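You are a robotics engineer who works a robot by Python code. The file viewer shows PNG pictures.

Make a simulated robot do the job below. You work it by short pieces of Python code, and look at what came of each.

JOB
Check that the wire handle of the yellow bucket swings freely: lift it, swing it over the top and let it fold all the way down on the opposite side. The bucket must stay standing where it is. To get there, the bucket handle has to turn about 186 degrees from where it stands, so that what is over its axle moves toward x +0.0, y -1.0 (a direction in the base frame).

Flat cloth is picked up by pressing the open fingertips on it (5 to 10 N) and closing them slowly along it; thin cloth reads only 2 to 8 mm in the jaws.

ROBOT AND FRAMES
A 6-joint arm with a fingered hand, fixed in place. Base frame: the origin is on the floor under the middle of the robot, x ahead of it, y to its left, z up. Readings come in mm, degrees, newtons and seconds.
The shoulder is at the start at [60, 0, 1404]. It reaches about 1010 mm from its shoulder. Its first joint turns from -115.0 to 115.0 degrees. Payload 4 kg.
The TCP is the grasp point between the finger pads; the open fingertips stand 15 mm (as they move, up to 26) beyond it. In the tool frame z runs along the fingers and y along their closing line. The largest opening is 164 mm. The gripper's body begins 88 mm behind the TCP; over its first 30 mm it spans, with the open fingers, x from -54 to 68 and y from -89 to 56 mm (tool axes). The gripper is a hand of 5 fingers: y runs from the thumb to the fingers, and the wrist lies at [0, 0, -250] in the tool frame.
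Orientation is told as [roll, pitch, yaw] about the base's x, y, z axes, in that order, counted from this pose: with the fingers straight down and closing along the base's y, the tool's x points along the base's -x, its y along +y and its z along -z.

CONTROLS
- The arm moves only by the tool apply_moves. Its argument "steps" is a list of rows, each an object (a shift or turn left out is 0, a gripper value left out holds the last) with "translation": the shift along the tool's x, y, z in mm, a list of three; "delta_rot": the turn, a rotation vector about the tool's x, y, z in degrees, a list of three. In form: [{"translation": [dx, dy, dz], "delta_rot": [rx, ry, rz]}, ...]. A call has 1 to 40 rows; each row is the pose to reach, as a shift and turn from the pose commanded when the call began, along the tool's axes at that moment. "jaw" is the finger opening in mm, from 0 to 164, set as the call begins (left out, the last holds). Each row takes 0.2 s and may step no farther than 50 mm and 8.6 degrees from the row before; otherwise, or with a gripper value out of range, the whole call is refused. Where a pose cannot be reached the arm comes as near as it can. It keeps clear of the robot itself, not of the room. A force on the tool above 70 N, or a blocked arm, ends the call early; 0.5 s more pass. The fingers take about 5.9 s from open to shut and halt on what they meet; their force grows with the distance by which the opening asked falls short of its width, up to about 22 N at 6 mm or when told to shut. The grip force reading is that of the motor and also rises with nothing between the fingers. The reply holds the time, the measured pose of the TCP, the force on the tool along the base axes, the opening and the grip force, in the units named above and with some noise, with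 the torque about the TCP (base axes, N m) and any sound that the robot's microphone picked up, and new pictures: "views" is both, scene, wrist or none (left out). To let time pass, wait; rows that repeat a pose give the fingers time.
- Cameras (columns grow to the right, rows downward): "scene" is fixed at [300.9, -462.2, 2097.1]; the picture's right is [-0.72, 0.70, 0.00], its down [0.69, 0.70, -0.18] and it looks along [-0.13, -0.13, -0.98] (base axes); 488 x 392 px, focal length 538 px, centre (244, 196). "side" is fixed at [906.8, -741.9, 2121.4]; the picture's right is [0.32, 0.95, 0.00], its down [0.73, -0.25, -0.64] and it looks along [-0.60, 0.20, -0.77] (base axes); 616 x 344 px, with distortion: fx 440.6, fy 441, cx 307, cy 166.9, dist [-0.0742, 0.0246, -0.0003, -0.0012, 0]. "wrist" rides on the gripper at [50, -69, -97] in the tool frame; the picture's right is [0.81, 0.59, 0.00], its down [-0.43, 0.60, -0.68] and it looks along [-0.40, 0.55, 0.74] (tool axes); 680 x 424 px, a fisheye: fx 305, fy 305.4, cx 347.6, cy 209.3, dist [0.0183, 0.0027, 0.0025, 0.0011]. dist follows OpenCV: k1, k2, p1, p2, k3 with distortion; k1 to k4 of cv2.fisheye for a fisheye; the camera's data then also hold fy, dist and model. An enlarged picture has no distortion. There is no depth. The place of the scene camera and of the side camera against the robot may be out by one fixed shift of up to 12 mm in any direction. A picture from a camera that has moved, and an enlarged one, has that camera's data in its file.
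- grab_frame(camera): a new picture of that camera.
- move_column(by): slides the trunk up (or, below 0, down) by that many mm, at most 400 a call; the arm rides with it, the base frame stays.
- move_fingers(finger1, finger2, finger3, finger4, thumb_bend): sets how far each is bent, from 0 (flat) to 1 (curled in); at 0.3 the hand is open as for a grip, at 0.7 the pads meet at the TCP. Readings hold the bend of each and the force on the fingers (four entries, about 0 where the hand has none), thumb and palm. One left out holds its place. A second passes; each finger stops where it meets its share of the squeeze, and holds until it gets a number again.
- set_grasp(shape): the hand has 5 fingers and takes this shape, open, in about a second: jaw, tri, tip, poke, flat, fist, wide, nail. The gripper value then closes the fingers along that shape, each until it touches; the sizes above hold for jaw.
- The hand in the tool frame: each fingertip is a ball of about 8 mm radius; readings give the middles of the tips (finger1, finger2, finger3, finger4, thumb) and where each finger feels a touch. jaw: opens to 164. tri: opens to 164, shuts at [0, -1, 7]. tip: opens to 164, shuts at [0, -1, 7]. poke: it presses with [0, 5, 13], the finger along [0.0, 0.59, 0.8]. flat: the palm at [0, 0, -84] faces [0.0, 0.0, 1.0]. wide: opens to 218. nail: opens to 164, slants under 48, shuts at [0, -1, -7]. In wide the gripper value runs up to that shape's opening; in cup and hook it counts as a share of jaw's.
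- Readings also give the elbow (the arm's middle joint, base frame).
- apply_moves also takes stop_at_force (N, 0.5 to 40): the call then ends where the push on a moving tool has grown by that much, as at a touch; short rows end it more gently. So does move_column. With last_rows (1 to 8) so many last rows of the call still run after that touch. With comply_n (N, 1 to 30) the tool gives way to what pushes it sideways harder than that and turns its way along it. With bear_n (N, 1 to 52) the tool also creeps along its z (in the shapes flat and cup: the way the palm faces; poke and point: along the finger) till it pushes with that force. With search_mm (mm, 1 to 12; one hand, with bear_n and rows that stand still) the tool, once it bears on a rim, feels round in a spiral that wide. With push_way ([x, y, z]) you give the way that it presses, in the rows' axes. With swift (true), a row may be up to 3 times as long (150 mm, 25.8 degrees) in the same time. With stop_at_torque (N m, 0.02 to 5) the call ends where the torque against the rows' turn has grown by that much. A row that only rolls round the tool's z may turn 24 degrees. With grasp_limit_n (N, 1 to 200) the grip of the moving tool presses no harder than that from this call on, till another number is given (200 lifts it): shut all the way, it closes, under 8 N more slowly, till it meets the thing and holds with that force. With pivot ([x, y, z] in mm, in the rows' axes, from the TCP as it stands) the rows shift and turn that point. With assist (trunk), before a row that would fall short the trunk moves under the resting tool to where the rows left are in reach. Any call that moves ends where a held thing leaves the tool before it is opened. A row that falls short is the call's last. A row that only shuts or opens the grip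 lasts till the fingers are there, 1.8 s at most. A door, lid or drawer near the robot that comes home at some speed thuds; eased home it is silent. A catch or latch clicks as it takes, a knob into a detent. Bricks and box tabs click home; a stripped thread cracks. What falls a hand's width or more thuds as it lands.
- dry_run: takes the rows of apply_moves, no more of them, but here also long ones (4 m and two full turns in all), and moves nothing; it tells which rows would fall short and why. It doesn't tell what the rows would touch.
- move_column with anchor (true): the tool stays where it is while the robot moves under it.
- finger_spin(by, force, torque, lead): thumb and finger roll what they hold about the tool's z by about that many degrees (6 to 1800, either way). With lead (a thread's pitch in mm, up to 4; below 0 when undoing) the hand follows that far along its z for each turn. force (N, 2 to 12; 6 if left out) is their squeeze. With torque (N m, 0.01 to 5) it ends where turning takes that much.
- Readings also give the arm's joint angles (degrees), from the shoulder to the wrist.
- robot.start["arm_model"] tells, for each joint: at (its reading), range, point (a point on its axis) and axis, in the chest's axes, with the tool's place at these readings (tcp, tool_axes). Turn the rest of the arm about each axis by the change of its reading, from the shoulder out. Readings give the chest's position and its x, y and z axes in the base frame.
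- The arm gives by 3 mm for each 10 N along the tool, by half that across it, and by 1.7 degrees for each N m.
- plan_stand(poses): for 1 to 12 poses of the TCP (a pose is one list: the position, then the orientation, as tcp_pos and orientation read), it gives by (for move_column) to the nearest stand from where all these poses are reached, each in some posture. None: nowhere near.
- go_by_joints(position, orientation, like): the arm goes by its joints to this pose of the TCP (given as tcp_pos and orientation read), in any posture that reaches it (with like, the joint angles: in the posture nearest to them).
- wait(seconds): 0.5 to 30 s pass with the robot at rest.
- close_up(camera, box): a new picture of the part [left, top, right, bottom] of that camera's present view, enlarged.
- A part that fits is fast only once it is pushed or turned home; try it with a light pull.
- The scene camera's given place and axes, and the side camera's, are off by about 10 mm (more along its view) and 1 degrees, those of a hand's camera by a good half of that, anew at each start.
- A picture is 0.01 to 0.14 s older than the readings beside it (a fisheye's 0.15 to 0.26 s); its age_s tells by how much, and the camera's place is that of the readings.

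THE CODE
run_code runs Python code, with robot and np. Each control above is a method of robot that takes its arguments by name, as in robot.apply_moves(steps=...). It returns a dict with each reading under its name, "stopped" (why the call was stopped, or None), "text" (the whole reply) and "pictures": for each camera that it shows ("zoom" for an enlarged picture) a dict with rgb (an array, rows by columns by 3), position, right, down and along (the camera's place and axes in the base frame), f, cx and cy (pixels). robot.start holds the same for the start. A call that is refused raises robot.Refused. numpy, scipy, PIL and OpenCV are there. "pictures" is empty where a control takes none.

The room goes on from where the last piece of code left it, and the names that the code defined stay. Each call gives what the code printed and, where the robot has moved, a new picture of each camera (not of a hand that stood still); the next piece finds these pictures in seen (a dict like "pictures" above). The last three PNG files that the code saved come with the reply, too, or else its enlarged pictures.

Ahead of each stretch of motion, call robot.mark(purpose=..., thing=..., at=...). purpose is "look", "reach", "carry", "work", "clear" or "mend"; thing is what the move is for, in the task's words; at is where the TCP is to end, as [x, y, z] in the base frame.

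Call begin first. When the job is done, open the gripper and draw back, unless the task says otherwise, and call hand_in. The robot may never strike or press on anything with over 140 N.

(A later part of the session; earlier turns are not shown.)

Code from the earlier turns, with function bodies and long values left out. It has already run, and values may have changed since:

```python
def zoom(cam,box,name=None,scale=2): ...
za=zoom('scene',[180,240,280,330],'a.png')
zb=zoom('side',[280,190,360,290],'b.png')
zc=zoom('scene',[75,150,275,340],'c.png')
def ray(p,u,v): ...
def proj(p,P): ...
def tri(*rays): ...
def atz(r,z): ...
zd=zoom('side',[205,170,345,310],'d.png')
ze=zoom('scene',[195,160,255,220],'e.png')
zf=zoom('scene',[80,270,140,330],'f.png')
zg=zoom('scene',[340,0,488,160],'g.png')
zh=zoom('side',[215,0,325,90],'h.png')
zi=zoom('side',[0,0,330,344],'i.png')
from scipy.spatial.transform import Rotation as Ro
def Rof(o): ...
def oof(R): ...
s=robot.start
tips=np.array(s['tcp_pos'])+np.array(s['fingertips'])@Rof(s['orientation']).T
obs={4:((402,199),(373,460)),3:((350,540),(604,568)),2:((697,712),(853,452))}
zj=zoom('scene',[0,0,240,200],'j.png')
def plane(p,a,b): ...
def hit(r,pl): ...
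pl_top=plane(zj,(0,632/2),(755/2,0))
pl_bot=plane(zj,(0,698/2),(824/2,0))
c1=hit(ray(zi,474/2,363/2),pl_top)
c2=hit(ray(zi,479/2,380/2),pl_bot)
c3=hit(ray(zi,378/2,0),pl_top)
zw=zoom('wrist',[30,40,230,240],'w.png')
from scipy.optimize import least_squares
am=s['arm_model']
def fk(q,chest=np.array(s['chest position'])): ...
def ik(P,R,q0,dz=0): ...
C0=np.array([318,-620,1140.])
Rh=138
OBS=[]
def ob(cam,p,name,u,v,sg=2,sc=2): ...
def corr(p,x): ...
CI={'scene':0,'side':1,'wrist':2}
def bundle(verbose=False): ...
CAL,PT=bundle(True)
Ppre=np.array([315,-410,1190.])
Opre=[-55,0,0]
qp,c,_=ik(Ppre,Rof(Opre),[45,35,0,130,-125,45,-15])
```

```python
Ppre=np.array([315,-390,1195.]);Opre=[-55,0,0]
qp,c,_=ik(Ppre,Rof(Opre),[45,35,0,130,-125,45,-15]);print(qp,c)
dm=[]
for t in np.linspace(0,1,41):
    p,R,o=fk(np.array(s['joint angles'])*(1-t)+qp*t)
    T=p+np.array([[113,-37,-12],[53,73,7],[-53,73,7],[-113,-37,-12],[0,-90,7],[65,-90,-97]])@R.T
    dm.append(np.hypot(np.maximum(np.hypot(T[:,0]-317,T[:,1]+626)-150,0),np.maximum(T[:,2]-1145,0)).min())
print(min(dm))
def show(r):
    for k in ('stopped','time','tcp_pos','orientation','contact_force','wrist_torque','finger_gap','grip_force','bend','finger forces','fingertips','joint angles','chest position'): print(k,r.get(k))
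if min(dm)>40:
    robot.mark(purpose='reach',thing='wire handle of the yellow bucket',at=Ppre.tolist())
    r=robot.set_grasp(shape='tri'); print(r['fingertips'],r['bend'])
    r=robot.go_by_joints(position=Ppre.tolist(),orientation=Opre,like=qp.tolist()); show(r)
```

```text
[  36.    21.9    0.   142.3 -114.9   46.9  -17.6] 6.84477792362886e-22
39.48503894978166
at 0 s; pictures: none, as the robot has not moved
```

```python
Ppre=np.array([315,-390,1200.])
qp,c,_=ik(Ppre,Rof(Opre),qp)
robot.mark(purpose='reach',thing='wire handle of the yellow bucket',at=Ppre.tolist())
r=robot.set_grasp(shape='tri'); print(r['fingertips'],r['bend'])
r=robot.go_by_joints(position=Ppre.tolist(),orientation=Opre,like=qp.tolist()); show(r)
```

```text
[[108.2, -35.2, -6.5], [53.2, 73.3, 6.4], [-53.0, 72.8, 7.0], [-108.4, -34.7, -6.5], [-0.1, -90.1, 6.2]] [0.09, 0.3, 0.3, 0.09, 0.24]
stopped None
time 6.8
tcp_pos [315.0, -390.7, 1200.3]
orientation [-55.1, -0.2, 0.0]
contact_force [-0.2, -0.4, -0.9]
wrist_torque [-0.02, 0.0, -0.01]
finger_gap 163.9
grip_force 0.0
bend [0.0, 0.3, 0.3, 0.0, 0.3]
finger forces [0.1, 0.0, 0.0, 0.1, 0.0, 0.0]
fingertips [[113.3, -37.6, -11.4], [53.2, 73.3, 6.4], [-53.0, 72.8, 7.0], [-112.7, -37.8, -10.9], [-0.1, -90.1, 6.2]]
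joint angles [36.1, 20.6, 0.0, 142.7, -114.4, 46.5, -18.5]
chest position [1.0, 0.7, 1403.2]
at 7 s; pictures: scene, wrist, side
```

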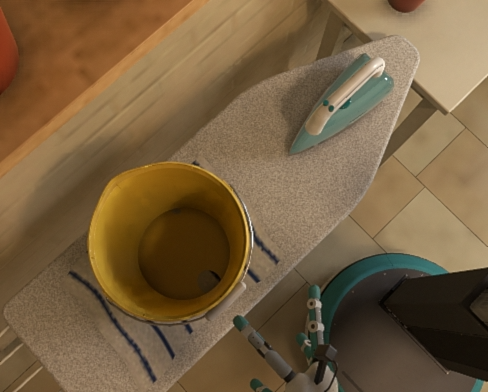

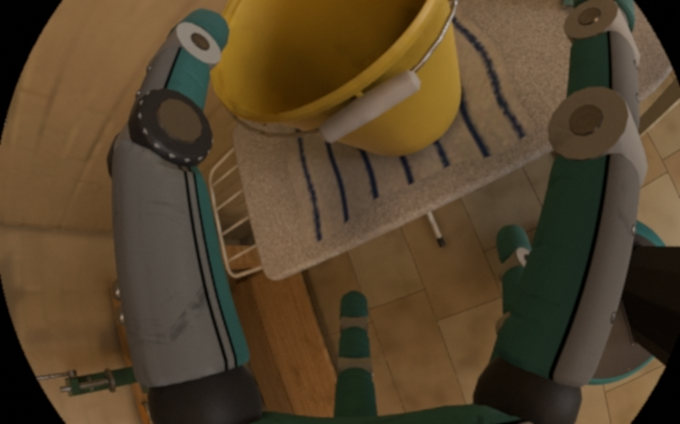

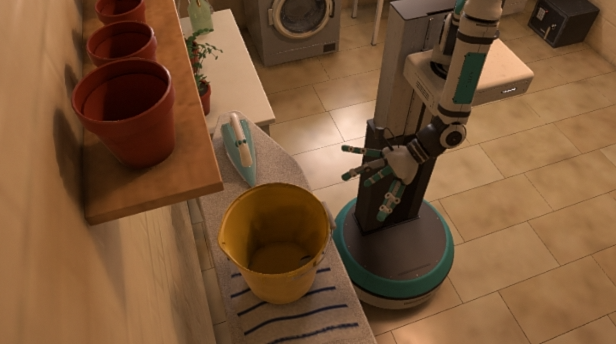

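```python
r1=r
tips1=np.array(r1['tcp_pos'])+np.array(r1['fingertips'])@Rof(r1['orientation']).T
zk=zoom('scene',[215,270,365,392],'k.png')
zl=zoom('side',[320,115,480,235],'l.png')
zm=zoom('wrist',[280,10,460,170],'m.png')
print(tips1)
print(proj(corr(zk,CAL['scene']),tips1)*2);print(proj(corr(zl,CAL['side']),tips1)*2)
for n in PT: print(n,proj(corr(zm,CAL['wrist']),PT[n])*2)
print({a:b for a,b in zm.items() if a!='rgb'})
```

```text
[[ 201.6 -402.9 1237.3]
 [ 262.  -354.  1136.3]
 [ 368.2 -354.8 1136.8]
 [ 427.6 -403.4 1237.9]
 [ 314.9 -447.3 1270.6]]
[[636.3 116.4]
 [555.9 417.6]
 [266.4 705.2]
 [-50.8 797.5]
 [169.2 318.7]]
[[285.4 189.5]
 [412.4 390.5]
 [503.6 564.4]
 [488.8 577.2]
 [292.3 351.7]]
b1 [[ 3959.1 -2200.3]]
b2 [[ 4094.9 -2149.8]]
gA [[886.4 729.4]]
gB [[ 301.2 1113.1]]
it [[2391.1 -213.7]]
n1 [[  723.2 -1027.6]]
n2 [[1177.1 -400.8]]
n3 [[476.5 810.2]]
n4 [[-440.9  298.3]]
pB [[-446.7  714.4]]
sp [[ -69.9 -516.2]]
{'position': array([ 262.8, -350.7, 1313.6]), 'right': array([-0.8,  0.3, -0.5]), 'down': array([ 0.4,  0.9, -0.1]), 'along': array([ 0.4, -0.3, -0.9]), 'f': 956.0, 'cx': 249.8, 'cy': 782.6, 'age_s': 0.218}
at 7 s; pictures: k.png, l.png, m.png
```

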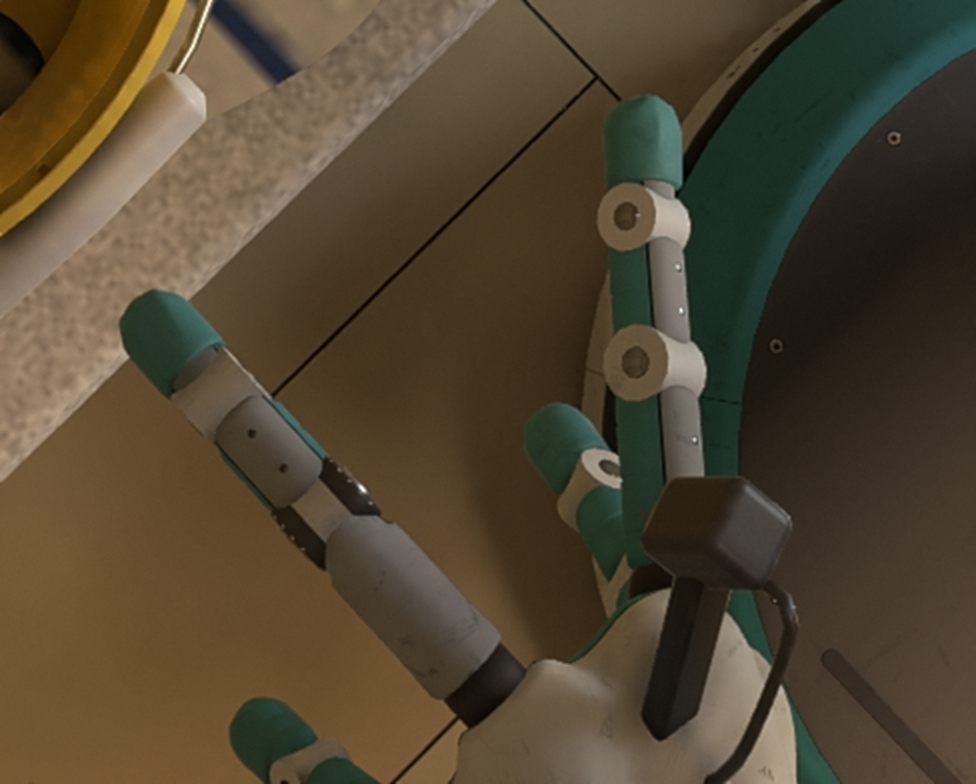

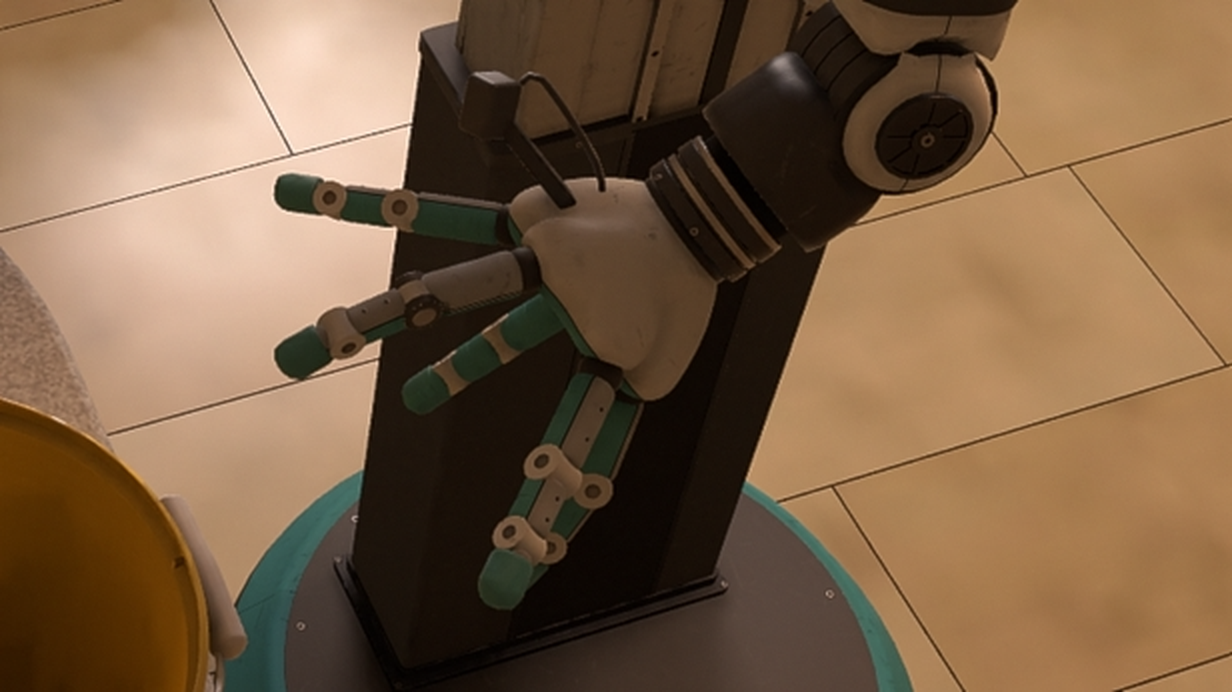

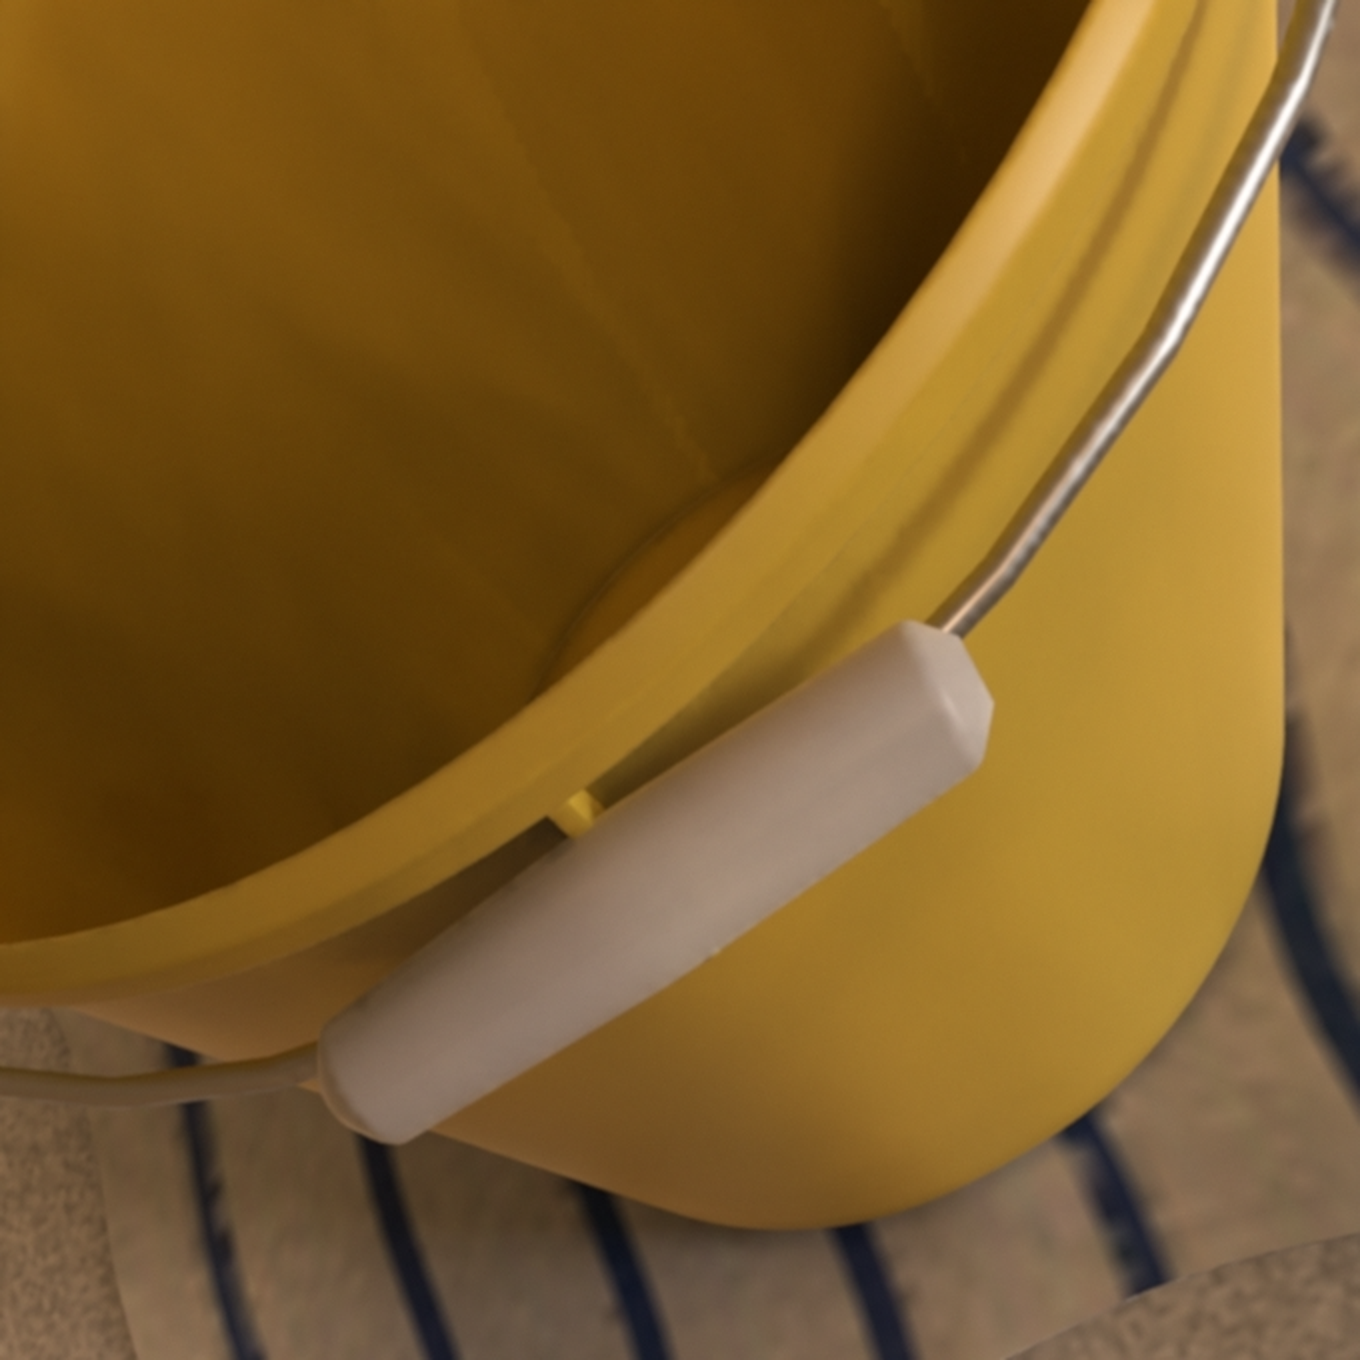

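```python
ob('scene',zk,tips1[0],643,126,4);ob('scene',zk,tips1[1],556,432,4);ob('scene',zk,tips1[2],262,728,4);ob('scene',zk,tips1[4],157,324,4)
ob('side',zl,tips1[0],291,191,3);ob('side',zl,tips1[1],419,394,3);ob('side',zl,tips1[3],503,586,3);ob('side',zl,tips1[4],294,356,3)
ob('wrist',zm,'gA',955,683,8);ob('wrist',zm,'gB',357,1085,8)
ob('wrist',zm,'wA',950,632,5);ob('scene',za,'wA',588,360,3)
ob('wrist',zm,'kA1',1007,574,6);ob('scene',za,'kA1',611,322,4)
ob('wrist',zm,'kA2',1163,343,6);ob('scene',za,'kA2',657,203,4)
ob('wrist',zm,'kA3',1297,80,6);ob('scene',za,'kA3',677,75,4)
ob('wrist',zm,'wB',316,1062,5);ob('scene',za,'wB',270,668,3);ob('side',zb,'wB',697,272,3)
CAL,PT=bundle(True)
def cr(cam,p,u,v,sc=2): return ray(corr(p,CAL[cam]),u/sc,v/sc)
pA=atz(cr('scene',ze,555,333),PT['pB'][2]);print('pA',pA,'centre',(pA+PT['pB'])/2, np.degrees(np.arctan2(*(PT['pB']-pA)[[1,0]])))
print('lug top',tri(cr('scene',zf,387,275),cr('side',zb,388,597)),tri(cr('scene',zf,510,412),cr('side',zb,455,576)))
gz=PT['gA'][2]
print('grip outer edge',atz(cr('scene',za,625,430),gz),atz(cr('scene',za,490,570),gz),atz(cr('scene',za,335,708),gz))
print('rim outer',atz(cr('scene',za,433,515),gz+20),'inner',atz(cr('scene',za,417,498),gz+20))
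a=cr('wrist',zm,620,802)[1];b=cr('wrist',zm,717,953)[1];print('dia',np.arccos(a@b)*np.linalg.norm((PT['gA']+PT['gB'])/2-zm['position']))
print('spout tip',atz(cr('scene',zc,228,122),gz+20))
```

```text
cost 19.983292334700092
[[ 5.2 -3.7 24.4  0.6  0.  -0.5]
 [-0.   6.7 18.4 -0.4 -0.1  0.5]
 [-4.3 -0.9  3.9  0.2 -0.5 -0.2]]
b1 [-109.7 -636.9 1022.7] [1.8 1.6 4.3]
b2 [-109.6 -621.4 1022.7] [1.8 1.6 4.2]
gA [ 270.4 -485.  1118.7] [1.  1.4 2.8]
gB [ 354.2 -486.4 1117.9] [1.1 1.2 2.2]
it [ -13.6 -628.9  891.1] [2.2 1.9 4.9]
kA1 [ 260.7 -493.3 1117.6] [0.9 1.  2.5]
kA2 [ 237.5 -504.1 1119.8] [0.9 1.  2.4]
kA3 [ 216.1 -519.7 1120.9] [1.  1.1 2.3]
n1 [ 195.  -697.5 1133.7] [1.4 1.2 3.1]
n2 [ 197.4 -562.4 1138.8] [1.2 0.9 2.8]
n3 [ 313.  -496.5 1135.4] [1.  0.8 2.5]
n4 [ 429.3 -699.6 1131.8] [1.5 1.7 4.3]
pB [ 457.5 -630.7 1128.2] [1.2 1.1 2.8]
sp [ 312.3 -767.6 1131.9] [1.6 1.4 2.9]
wA [ 268.7 -491.1 1118.1] [0.8 0.9 2.3]
wB [ 356.9 -491.2 1119.9] [0.8 0.8 1.7]
res scene [ 201.6 -402.9 1237.3] [-1.8  0.1]
res scene [ 314.9 -447.3 1270.6] [1.2 1.6]
res side [ 427.6 -403.4 1237.9] [-1.7 -0.5]
pA [ 166.6 -627.9 1128.2] centre [ 312.1 -629.3 1128.2] -0.5530861369438997
lug top (array([ 453. , -642.9, 1138.8]), [0.2, 0.2]) (array([ 453. , -618.7, 1138.3]), [0.1, 0.1])
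grip outer edge [ 273.4 -475.9 1118.7] [ 311.9 -474.6 1118.7] [ 352.5 -476.4 1118.7]
rim outer [ 312.2 -489.8 1138.7] inner [ 312.3 -494.3 1138.7]
dia 20.71525262802421
spout tip [ 312.5 -779.2 1138.7]
at 7 s; pictures: none, as the robot has not moved
```

```python
cmdP=Ppre.copy();cmdR=Rof(Opre)
def rows(path):
    return [{'translation':(cmdR.T@(np.array(P)-cmdP)).tolist(),'delta_rot':Ro.from_matrix(cmdR.T@R).as_rotvec(degrees=True).tolist()} for P,R in path]
def run(path,**k):
    global cmdP,cmdR
    r=robot.apply_moves(steps=rows(path),**k)
    if r['stopped']: cmdP=np.array(r['tcp_pos']);cmdR=Rof(r['orientation']);print(r['text'])
    else: cmdP,cmdR=np.array(path[-1][0]),path[-1][1]
    show(r);print('tips',tipsof(r)[[1,2,4]]);return r
def tipsof(r): return np.array(r['tcp_pos'])+np.array(r['fingertips'])@Rof(r['orientation']).T
def ease(n): t=np.arange(1,n+1)/n; return t*t*(3-2*t)
Pg=np.array([312.3,-483,1127.1]);R35=Rof([-55,0,0])
P1=Pg-28*R35[:,2]
robot.mark(purpose='reach',thing='wire handle of the yellow bucket',at=Pg.tolist())
r2=run([(cmdP+(P1-cmdP)*t,R35) for t in ease(18)],jaw=56)
zn=zoom('scene',[180,240,300,360],'n.png')
zo=zoom('side',[290,150,400,250],'o.png')
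zp=zoom('wrist',[220,80,480,340],'p.png')
```

```text
stopped None
time 12.7
tcp_pos [312.4, -460.7, 1143.8]
orientation [-54.9, -0.2, 0.0]
contact_force [-0.4, -0.3, -0.3]
wrist_torque [-0.02, -0.01, -0.01]
finger_gap 55.4
grip_force 0.0
bend [0.0, 0.56, 0.56, 0.0, 0.57]
finger forces [0.1, 0.0, 0.0, 0.0, 0.0, 0.0]
fingertips [[110.9, -36.1, -9.2], [21.2, 28.9, 6.8], [-21.4, 29.3, 6.9], [-112.7, -37.8, -10.9], [0.1, -36.5, 7.6]]
joint angles [45.5, 34.2, 0.0, 133.0, -127.8, 46.4, -12.1]
chest position [0.8, -0.7, 1403.2]
tips [[ 291.3 -449.6 1116.2]
 [ 333.9 -449.5 1115.9]
 [ 312.2 -487.9 1169.3]]
at 13 s; pictures: scene, wrist, side, n.png, o.png, p.png
```

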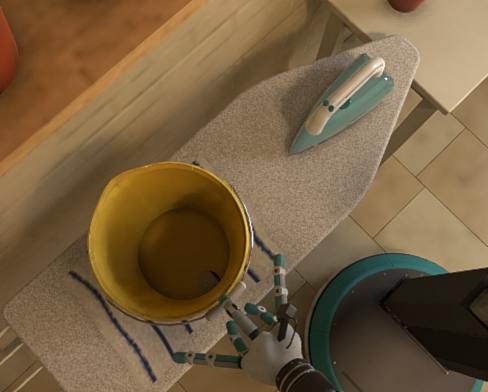

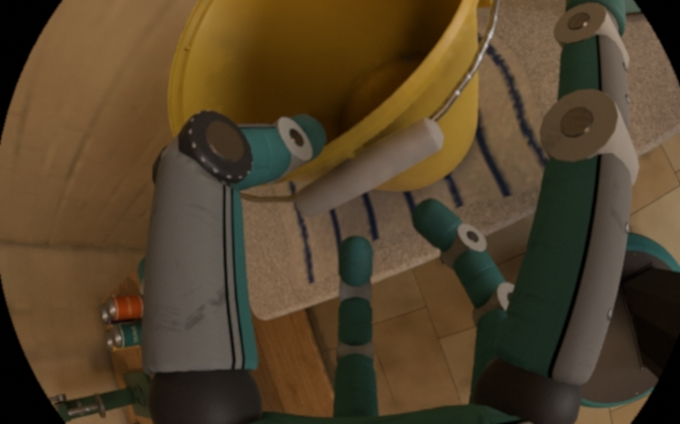

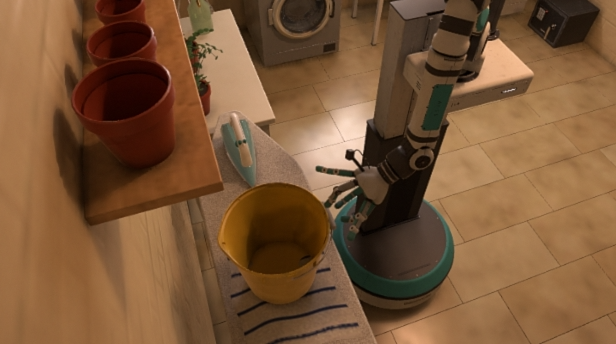

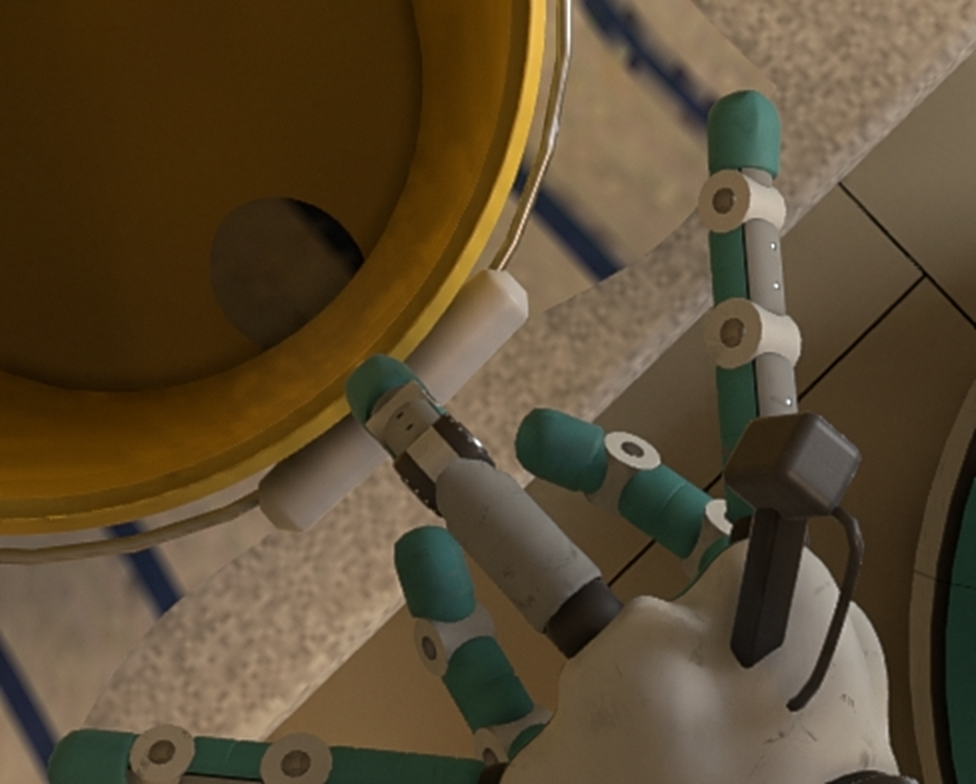

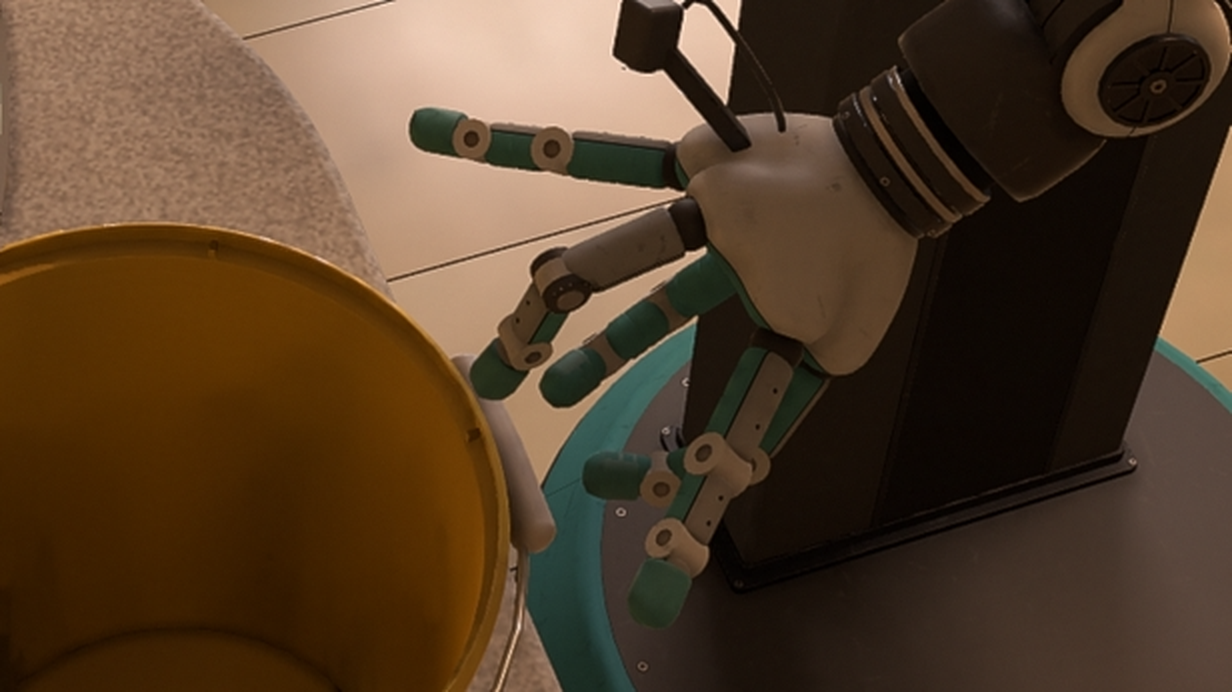

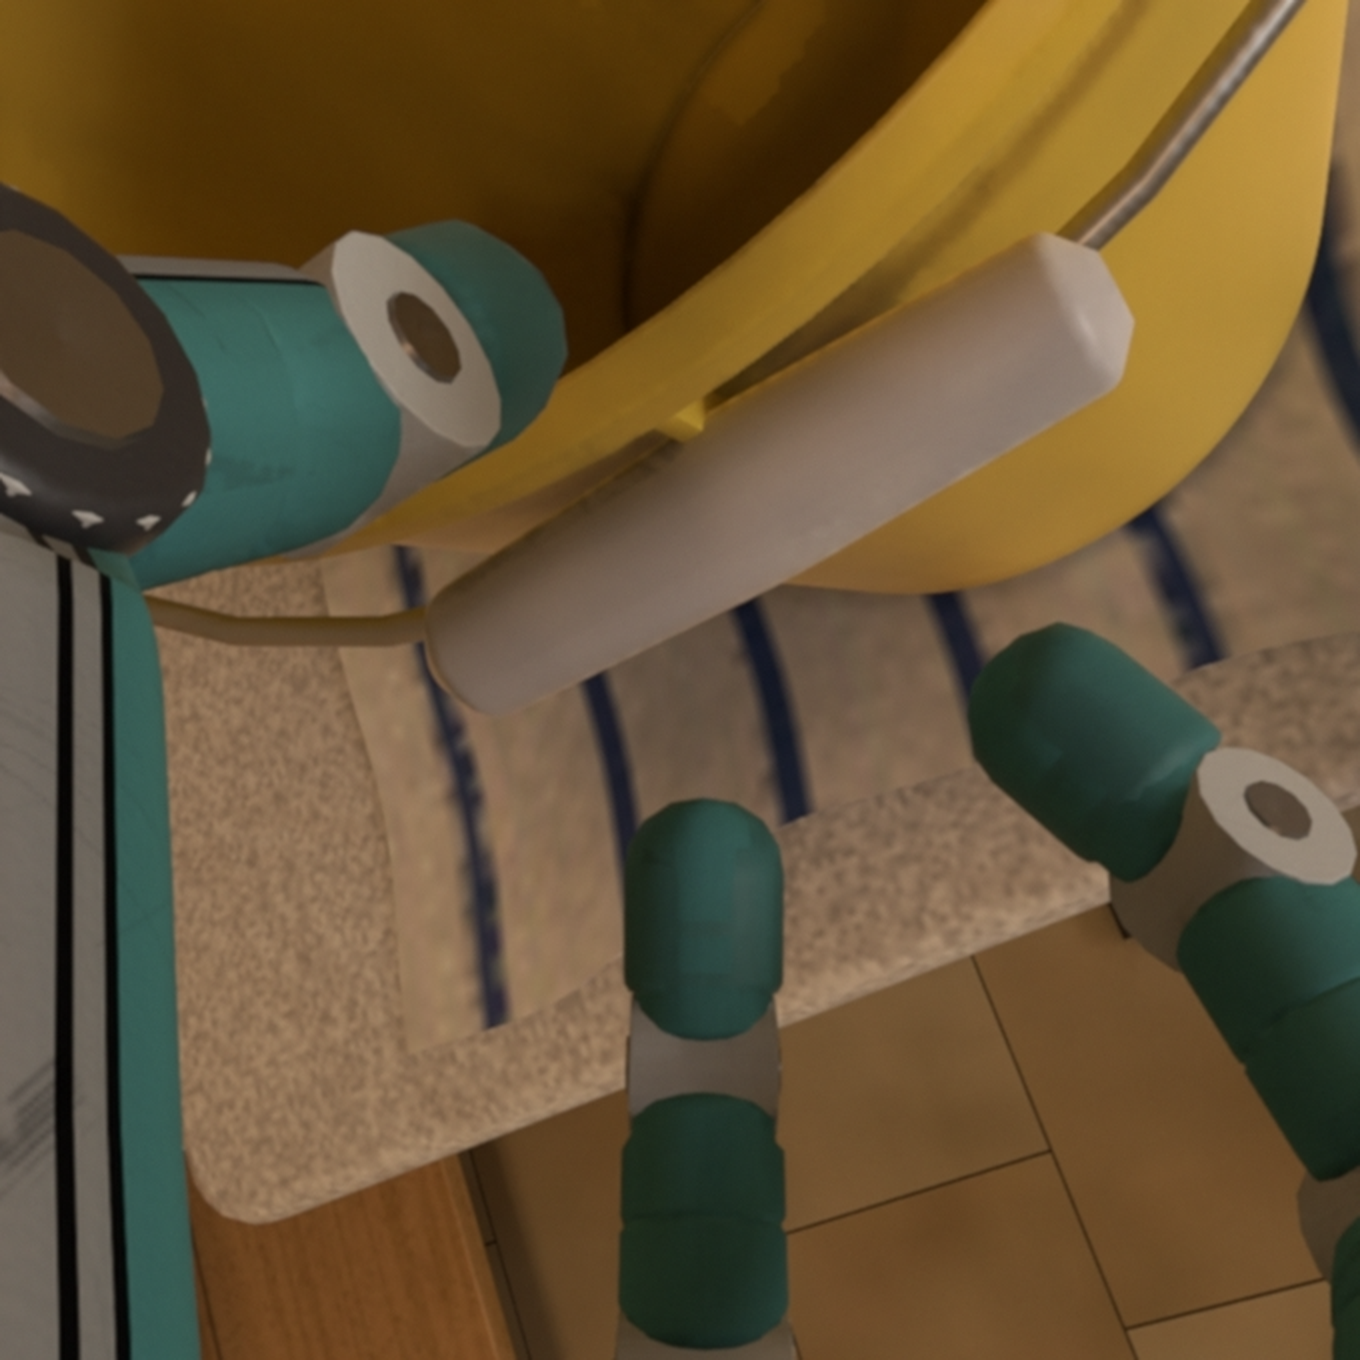

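```python
tips2=tipsof(r2)
print(proj(corr(zn,CAL['scene']),tips2)*2);print(proj(corr(zo,CAL['side']),tips2)*2);print(proj(corr(zp,CAL['wrist']),tips2)*2)
for n in ('gA','gB','wA','wB','kA1'): print(n,proj(corr(zp,CAL['wrist']),PT[n])*2)
ob('scene',zn,tips2[1],547,441,2.5);ob('scene',zn,tips2[2],427,558,2.5);ob('scene',zn,tips2[4],378,386,2.5);ob('scene',zn,tips2[0],745,120,4)
ob('side',zo,tips2[1],562,383,3);ob('side',zo,tips2[2],605,475,3);ob('side',zo,tips2[4],493,377,3);ob('side',zo,tips2[0],427,129,3);ob('side',zo,tips2[3],654,604,4)
ob('wrist',zp,tips2[1],1058,712,8);ob('wrist',zp,tips2[2],704,872,6)
ob('wrist',zp,'gA',1090,305,10);ob('wrist',zp,'gB',462,655,8);ob('wrist',zp,'kA1',1143,185,6)
CAL,PT=bundle(True)
gz=PT['gA'][2]
pA=atz(cr('scene',ze,555,333),PT['pB'][2]);print('pA',pA,'centre',(pA+PT['pB'])/2)
print('rim outer',atz(cr('scene',za,433,515),gz+20),'grip outer',atz(cr('scene',za,490,570),gz))
Rt=Rof(r2['orientation']);Pt=np.array(r2['tcp_pos'])
print('f2 DIP disc',Rt.T@(tri(cr('scene',zn,632,450),cr('wrist',zp,1278,810))[0]-Pt))
for nm,(u,v) in {'thumb DIP':(533,355),'thumb PIP':(567,297),'thumb base':(697,228)}.items():
    print(nm,Rt.T@(hit(cr('side',zo,u,v),(Pt+[10,0,0],np.array([1.,0,0])))-Pt))
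for nm,(u,v) in {'thumb DIP':(423,338),'thumb PIP':(60,335)}.items():
    print(nm,Rt.T@(hit(cr('wrist',zp,u,v),(Pt-[10,0,0],np.array([1.,0,0])))-Pt))
pl=lambda a,b: plane(corr(zj,CAL['scene']),a,b)
print('shelf bottom corner',hit(cr('side',zi,479,380),pl((0,698/2),(824/2,0))))
```

```text
[[737.  123.8]
 [544.9 442. ]
 [429.3 555.9]
 [ 85.1 759.3]
 [382.4 391. ]]
[[430.8 132.7]
 [565.3 385.4]
 [606.4 473. ]
 [651.5 600.6]
 [496.7 377. ]]
[[2527.7 -937.5]
 [1061.3  710.7]
 [ 707.2  873.8]
 [-408.1  998.2]
 [ 456.5  331.1]]
gA [[1102.6  293.2]]
gB [[462.5 653.8]]
wA [[1093.6  235.7]]
wB [[425.3 626.8]]
kA1 [[1161.7  173.3]]
cost 32.11392348770579
[[ 6.6 -3.3 26.6  0.6 -0.1 -0.6]
 [-0.5  6.2 20.8 -0.4 -0.   0.5]
 [-3.8 -1.6  3.3 -0.  -0.5 -0.5]]
b1 [-107.8 -636.7 1023.4] [1.4 1.3 3.9]
b2 [-107.7 -621.2 1023.4] [1.4 1.3 3.9]
gA [ 270.9 -484.5 1119.6] [0.7 1.2 2.5]
gB [ 354.3 -485.9 1118. ] [0.9 0.9 1.6]
it [ -11.3 -628.3  893.5] [1.7 1.6 4.4]
kA1 [ 261.6 -493.  1118.5] [0.5 0.9 2. ]
kA2 [ 238.  -503.7 1120.6] [0.7 0.9 2. ]
kA3 [ 216.7 -519.4 1121.8] [0.7 0.9 1.9]
n1 [ 196.  -696.7 1134.3] [1.2 1.  2.8]
n2 [ 198.1 -562.  1139.2] [1.1 0.8 2.6]
n3 [ 313.3 -496.  1135.7] [0.8 0.7 2.3]
n4 [ 429.  -697.5 1136.2] [1.2 1.4 3.6]
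pB [ 457.6 -629.8 1128.7] [0.9 0.9 2.4]
sp [ 313.4 -766.3 1134. ] [1.3 1.2 2.5]
wA [ 269.  -490.7 1118.8] [0.5 0.7 1.8]
wB [ 357.  -490.7 1120.1] [0.5 0.6 1.2]
res scene [ -10.8 -541.4 1360.6] [ 0.9 -1.6]
res scene [ 201.6 -402.9 1237.3] [-1.7 -0.1]
res side [ 427.6 -403.4 1237.9] [-1.9 -0.4]
res scene [ 312.2 -487.9 1169.3] [1.5 1.3]
res scene [ 201.4 -473.9 1178.2] [-1.8  0.5]
pA [ 167.5 -627.4 1128.7] centre [ 312.6 -628.6 1128.7]
rim outer [ 312.4 -489.4 1139.6] grip outer [ 312.1 -474.3 1119.6]
f2 DIP disc [ 36.4  31.5 -12.3]
thumb DIP [-10.2 -49.8 -14. ]
thumb PIP [-10.3 -68.2 -41.1]
thumb base [-10.3 -56.4 -92. ]
thumb DIP [  9.8 -45.8 -16.8]
thumb PIP [  9.7 -62.8 -41.3]
shelf bottom corner [ 447.  -733.7 1517. ]
at 13 s; pictures: none, as the robot has not moved
```

```python
C0=np.array([312.5,-628.6,1128.]);Rh=143.7
off=R35@np.array([0,29.1,6.9])
tp=[(-454,1112.5),(-459,1109),(-464,1105),(-469,1101.5),(-473,1098.5),(-477,1096),(-479,1096.5),(-479.3,1101),(-479.3,1106),(-479.3,1111),(-479.2,1116),(-479,1121),(-479,1126),(-479,1131),(-479,1136),(-479.3,1141),(-480.5,1145.5),(-482.5,1150)]
path=[(np.array([312.4,y,z])-off,R35) for y,z in tp]
robot.mark(purpose='work',thing='wire handle of the yellow bucket',at=path[-1][0].tolist())
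r3=run(path,stop_at_force=4)
zq=zoom('scene',[75,150,275,340],'q.png')
zr=zoom('side',[280,170,380,280],'r.png')
zs=zoom('wrist',[220,80,480,340],'s.png')
```

```text
stopped None
time 16.9
tcp_pos [312.8, -494.6, 1178.2]
orientation [-54.9, -0.2, 0.0]
contact_force [0.4, 1.5, -0.3]
wrist_torque [-0.01, -0.03, -0.01]
finger_gap 55.7
grip_force 0.0
bend [0.0, 0.56, 0.56, 0.0, 0.57]
finger forces [0.0, 0.3, 0.4, 0.0, 0.0, 0.0]
fingertips [[110.9, -36.1, -9.2], [21.2, 28.9, 6.8], [-21.4, 29.3, 6.9], [-112.7, -37.8, -10.9], [0.1, -36.5, 7.6]]
joint angles [49.1, 29.9, 0.0, 130.4, -126.1, 41.4, -19.3]
chest position [0.6, -0.6, 1403.2]
tips [[ 291.7 -483.5 1150.6]
 [ 334.3 -483.4 1150.3]
 [ 312.6 -521.8 1203.7]]
at 17 s; pictures: scene, wrist, side, q.png, r.png, s.png
```

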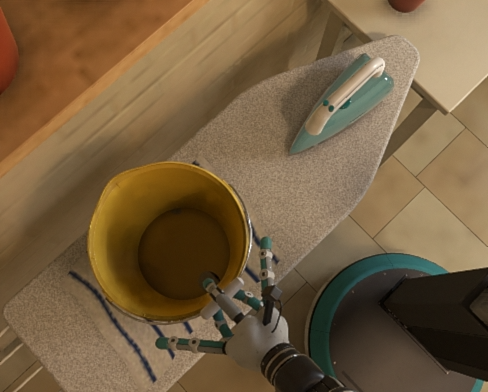

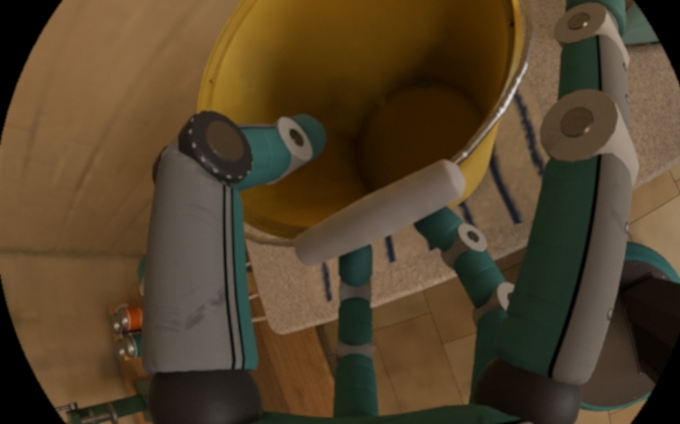

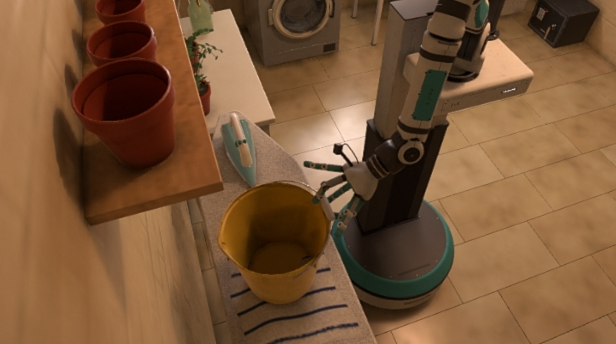

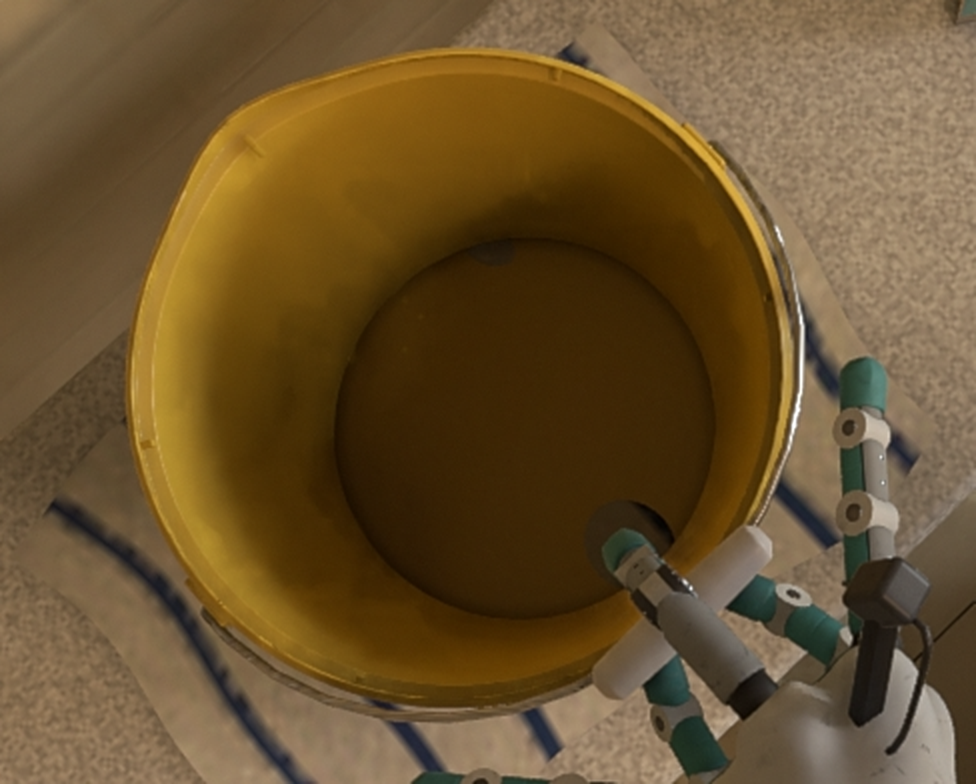

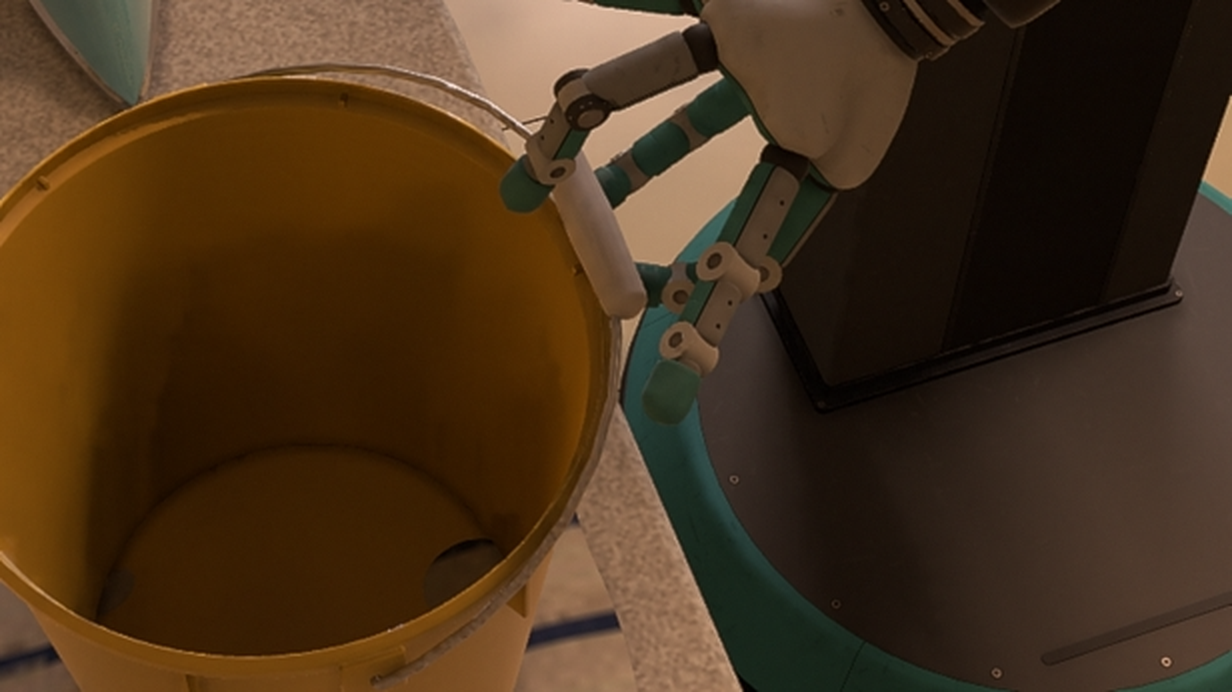

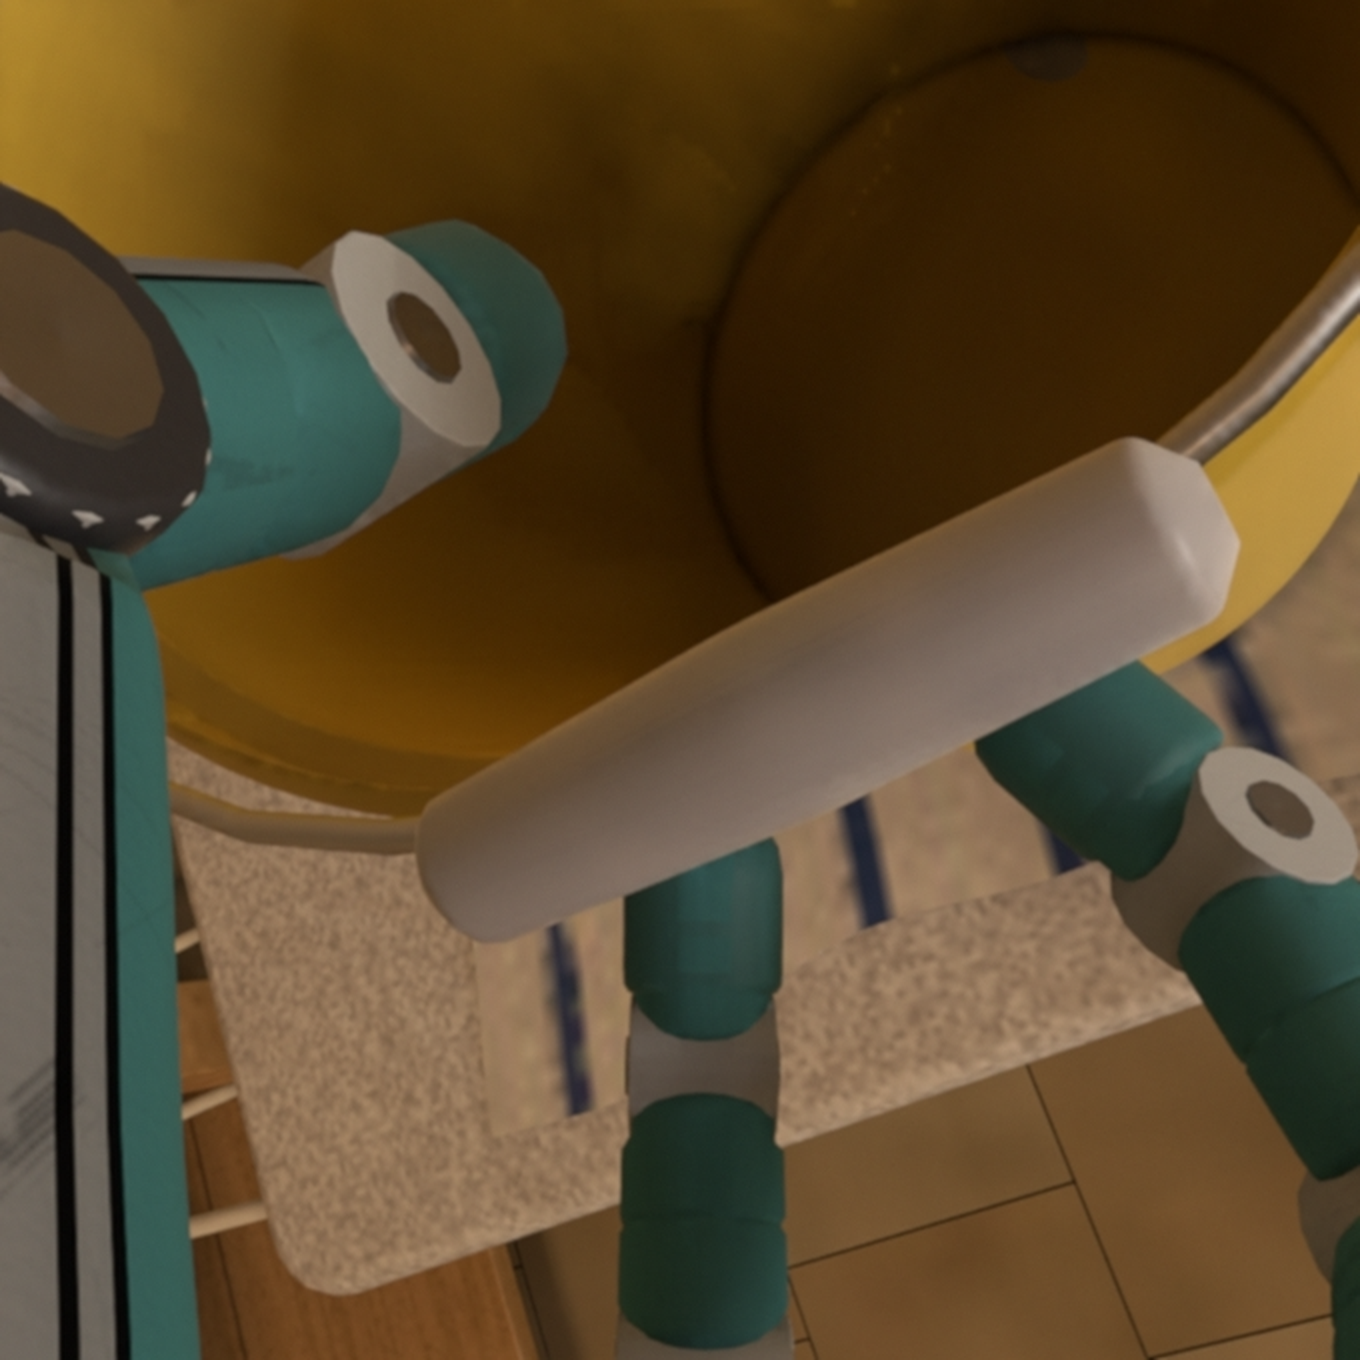

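```python
def gripfrom(r,p,a,b):
    A=hit(cr('wrist',p,*a),(PT['gA'],np.array([1.,0,0])));B=hit(cr('wrist',p,*b),(PT['gB'],np.array([1.,0,0])))
    print('B',B,'tool',Rof(r['orientation']).T@(B-r['tcp_pos']))
def polar(G): d=G-C0; return round(float(np.degrees(np.arctan2(d[2],d[1]))%360),1),round(float(np.hypot(d[1],d[2])),1)
GB=tri(cr('wrist',zs,457,875),cr('scene',zq,607,682),cr('side',zr,625,305));GA=tri(cr('wrist',zs,1190,522),cr('scene',zq,758,540))
G=(GA[0]+GB[0])/2;print(GA,GB,polar(G),R35.T@(G-r3['tcp_pos']))
def pose(th,ph,yc,zc):
    R=Rof([ph-90,0,0]);G=C0+Rh*np.array([0,np.cos(np.radians(th)),np.sin(np.radians(th))])
    return G-R@np.array([0,yc,zc]),R
th0=15.3;g0=R35.T@(pose(th0,35,0,0)[0]-cmdP);print(g0)
path=[]
for t in ease(14):
    zc=g0[2]+(-10-g0[2])*t
    path.append(pose(th0+(55-th0)*t,35+30*t,np.interp(zc,[-10,0,4],[16,12,g0[1]]),zc))
d=robot.dry_run(steps=rows(path));print(d['text'])
if abs(polar(G)[1]-Rh)<3:
    robot.mark(purpose='work',thing='wire handle of the yellow bucket',at=path[-1][0].tolist())
    r4=run(path)
    zq=zoom('scene',[75,150,275,340],'q.png')
    zr=zoom('side',[220,120,400,310],'r.png')
    zs=zoom('wrist',[220,80,480,340],'s.png')
```

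```text
(array([ 272.2, -490.9, 1164.1]), [1.0, 1.0]) (array([ 354. , -491.8, 1167.2]), [1.8, 0.8, 1.3]) (15.3, 142.4) [-0.3 12.2  4.5]
[-0.1 11.8  3.9]
every row is in reach
fingertips at the last pose, as now bent (base frame): [[201.0, -594.0, 1267.0], [291.0, -542.0, 1225.0], [333.0, -542.0, 1225.0], [425.0, -594.0, 1269.0], [312.0, -601.0, 1252.0]]
stopped None
time 20.5
tcp_pos [311.4, -563.9, 1243.8]
orientation [-24.9, 0.2, -0.2]
contact_force [0.7, 0.9, -0.3]
wrist_torque [-0.02, 0.03, 0.0]
finger_gap 55.3
grip_force 0.1
bend [0.0, 0.56, 0.56, 0.0, 0.57]
finger forces [0.0, 0.4, 0.3, 0.0, 0.1, 0.0]
fingertips [[110.9, -36.1, -9.2], [21.2, 28.9, 6.8], [-21.4, 29.3, 6.9], [-112.7, -37.8, -10.9], [0.1, -36.5, 7.6]]
joint angles [61.2, 26.0, 0.0, 104.3, -24.3, 29.7, -132.0]
chest position [0.8, -1.3, 1403.9]
tips [[ 290.2 -540.5 1225.5]
 [ 332.8 -540.3 1225.1]
 [ 311.2 -600.2 1252.3]]
at 21 s; pictures: scene, wrist, side, q.png, r.png, s.png
```

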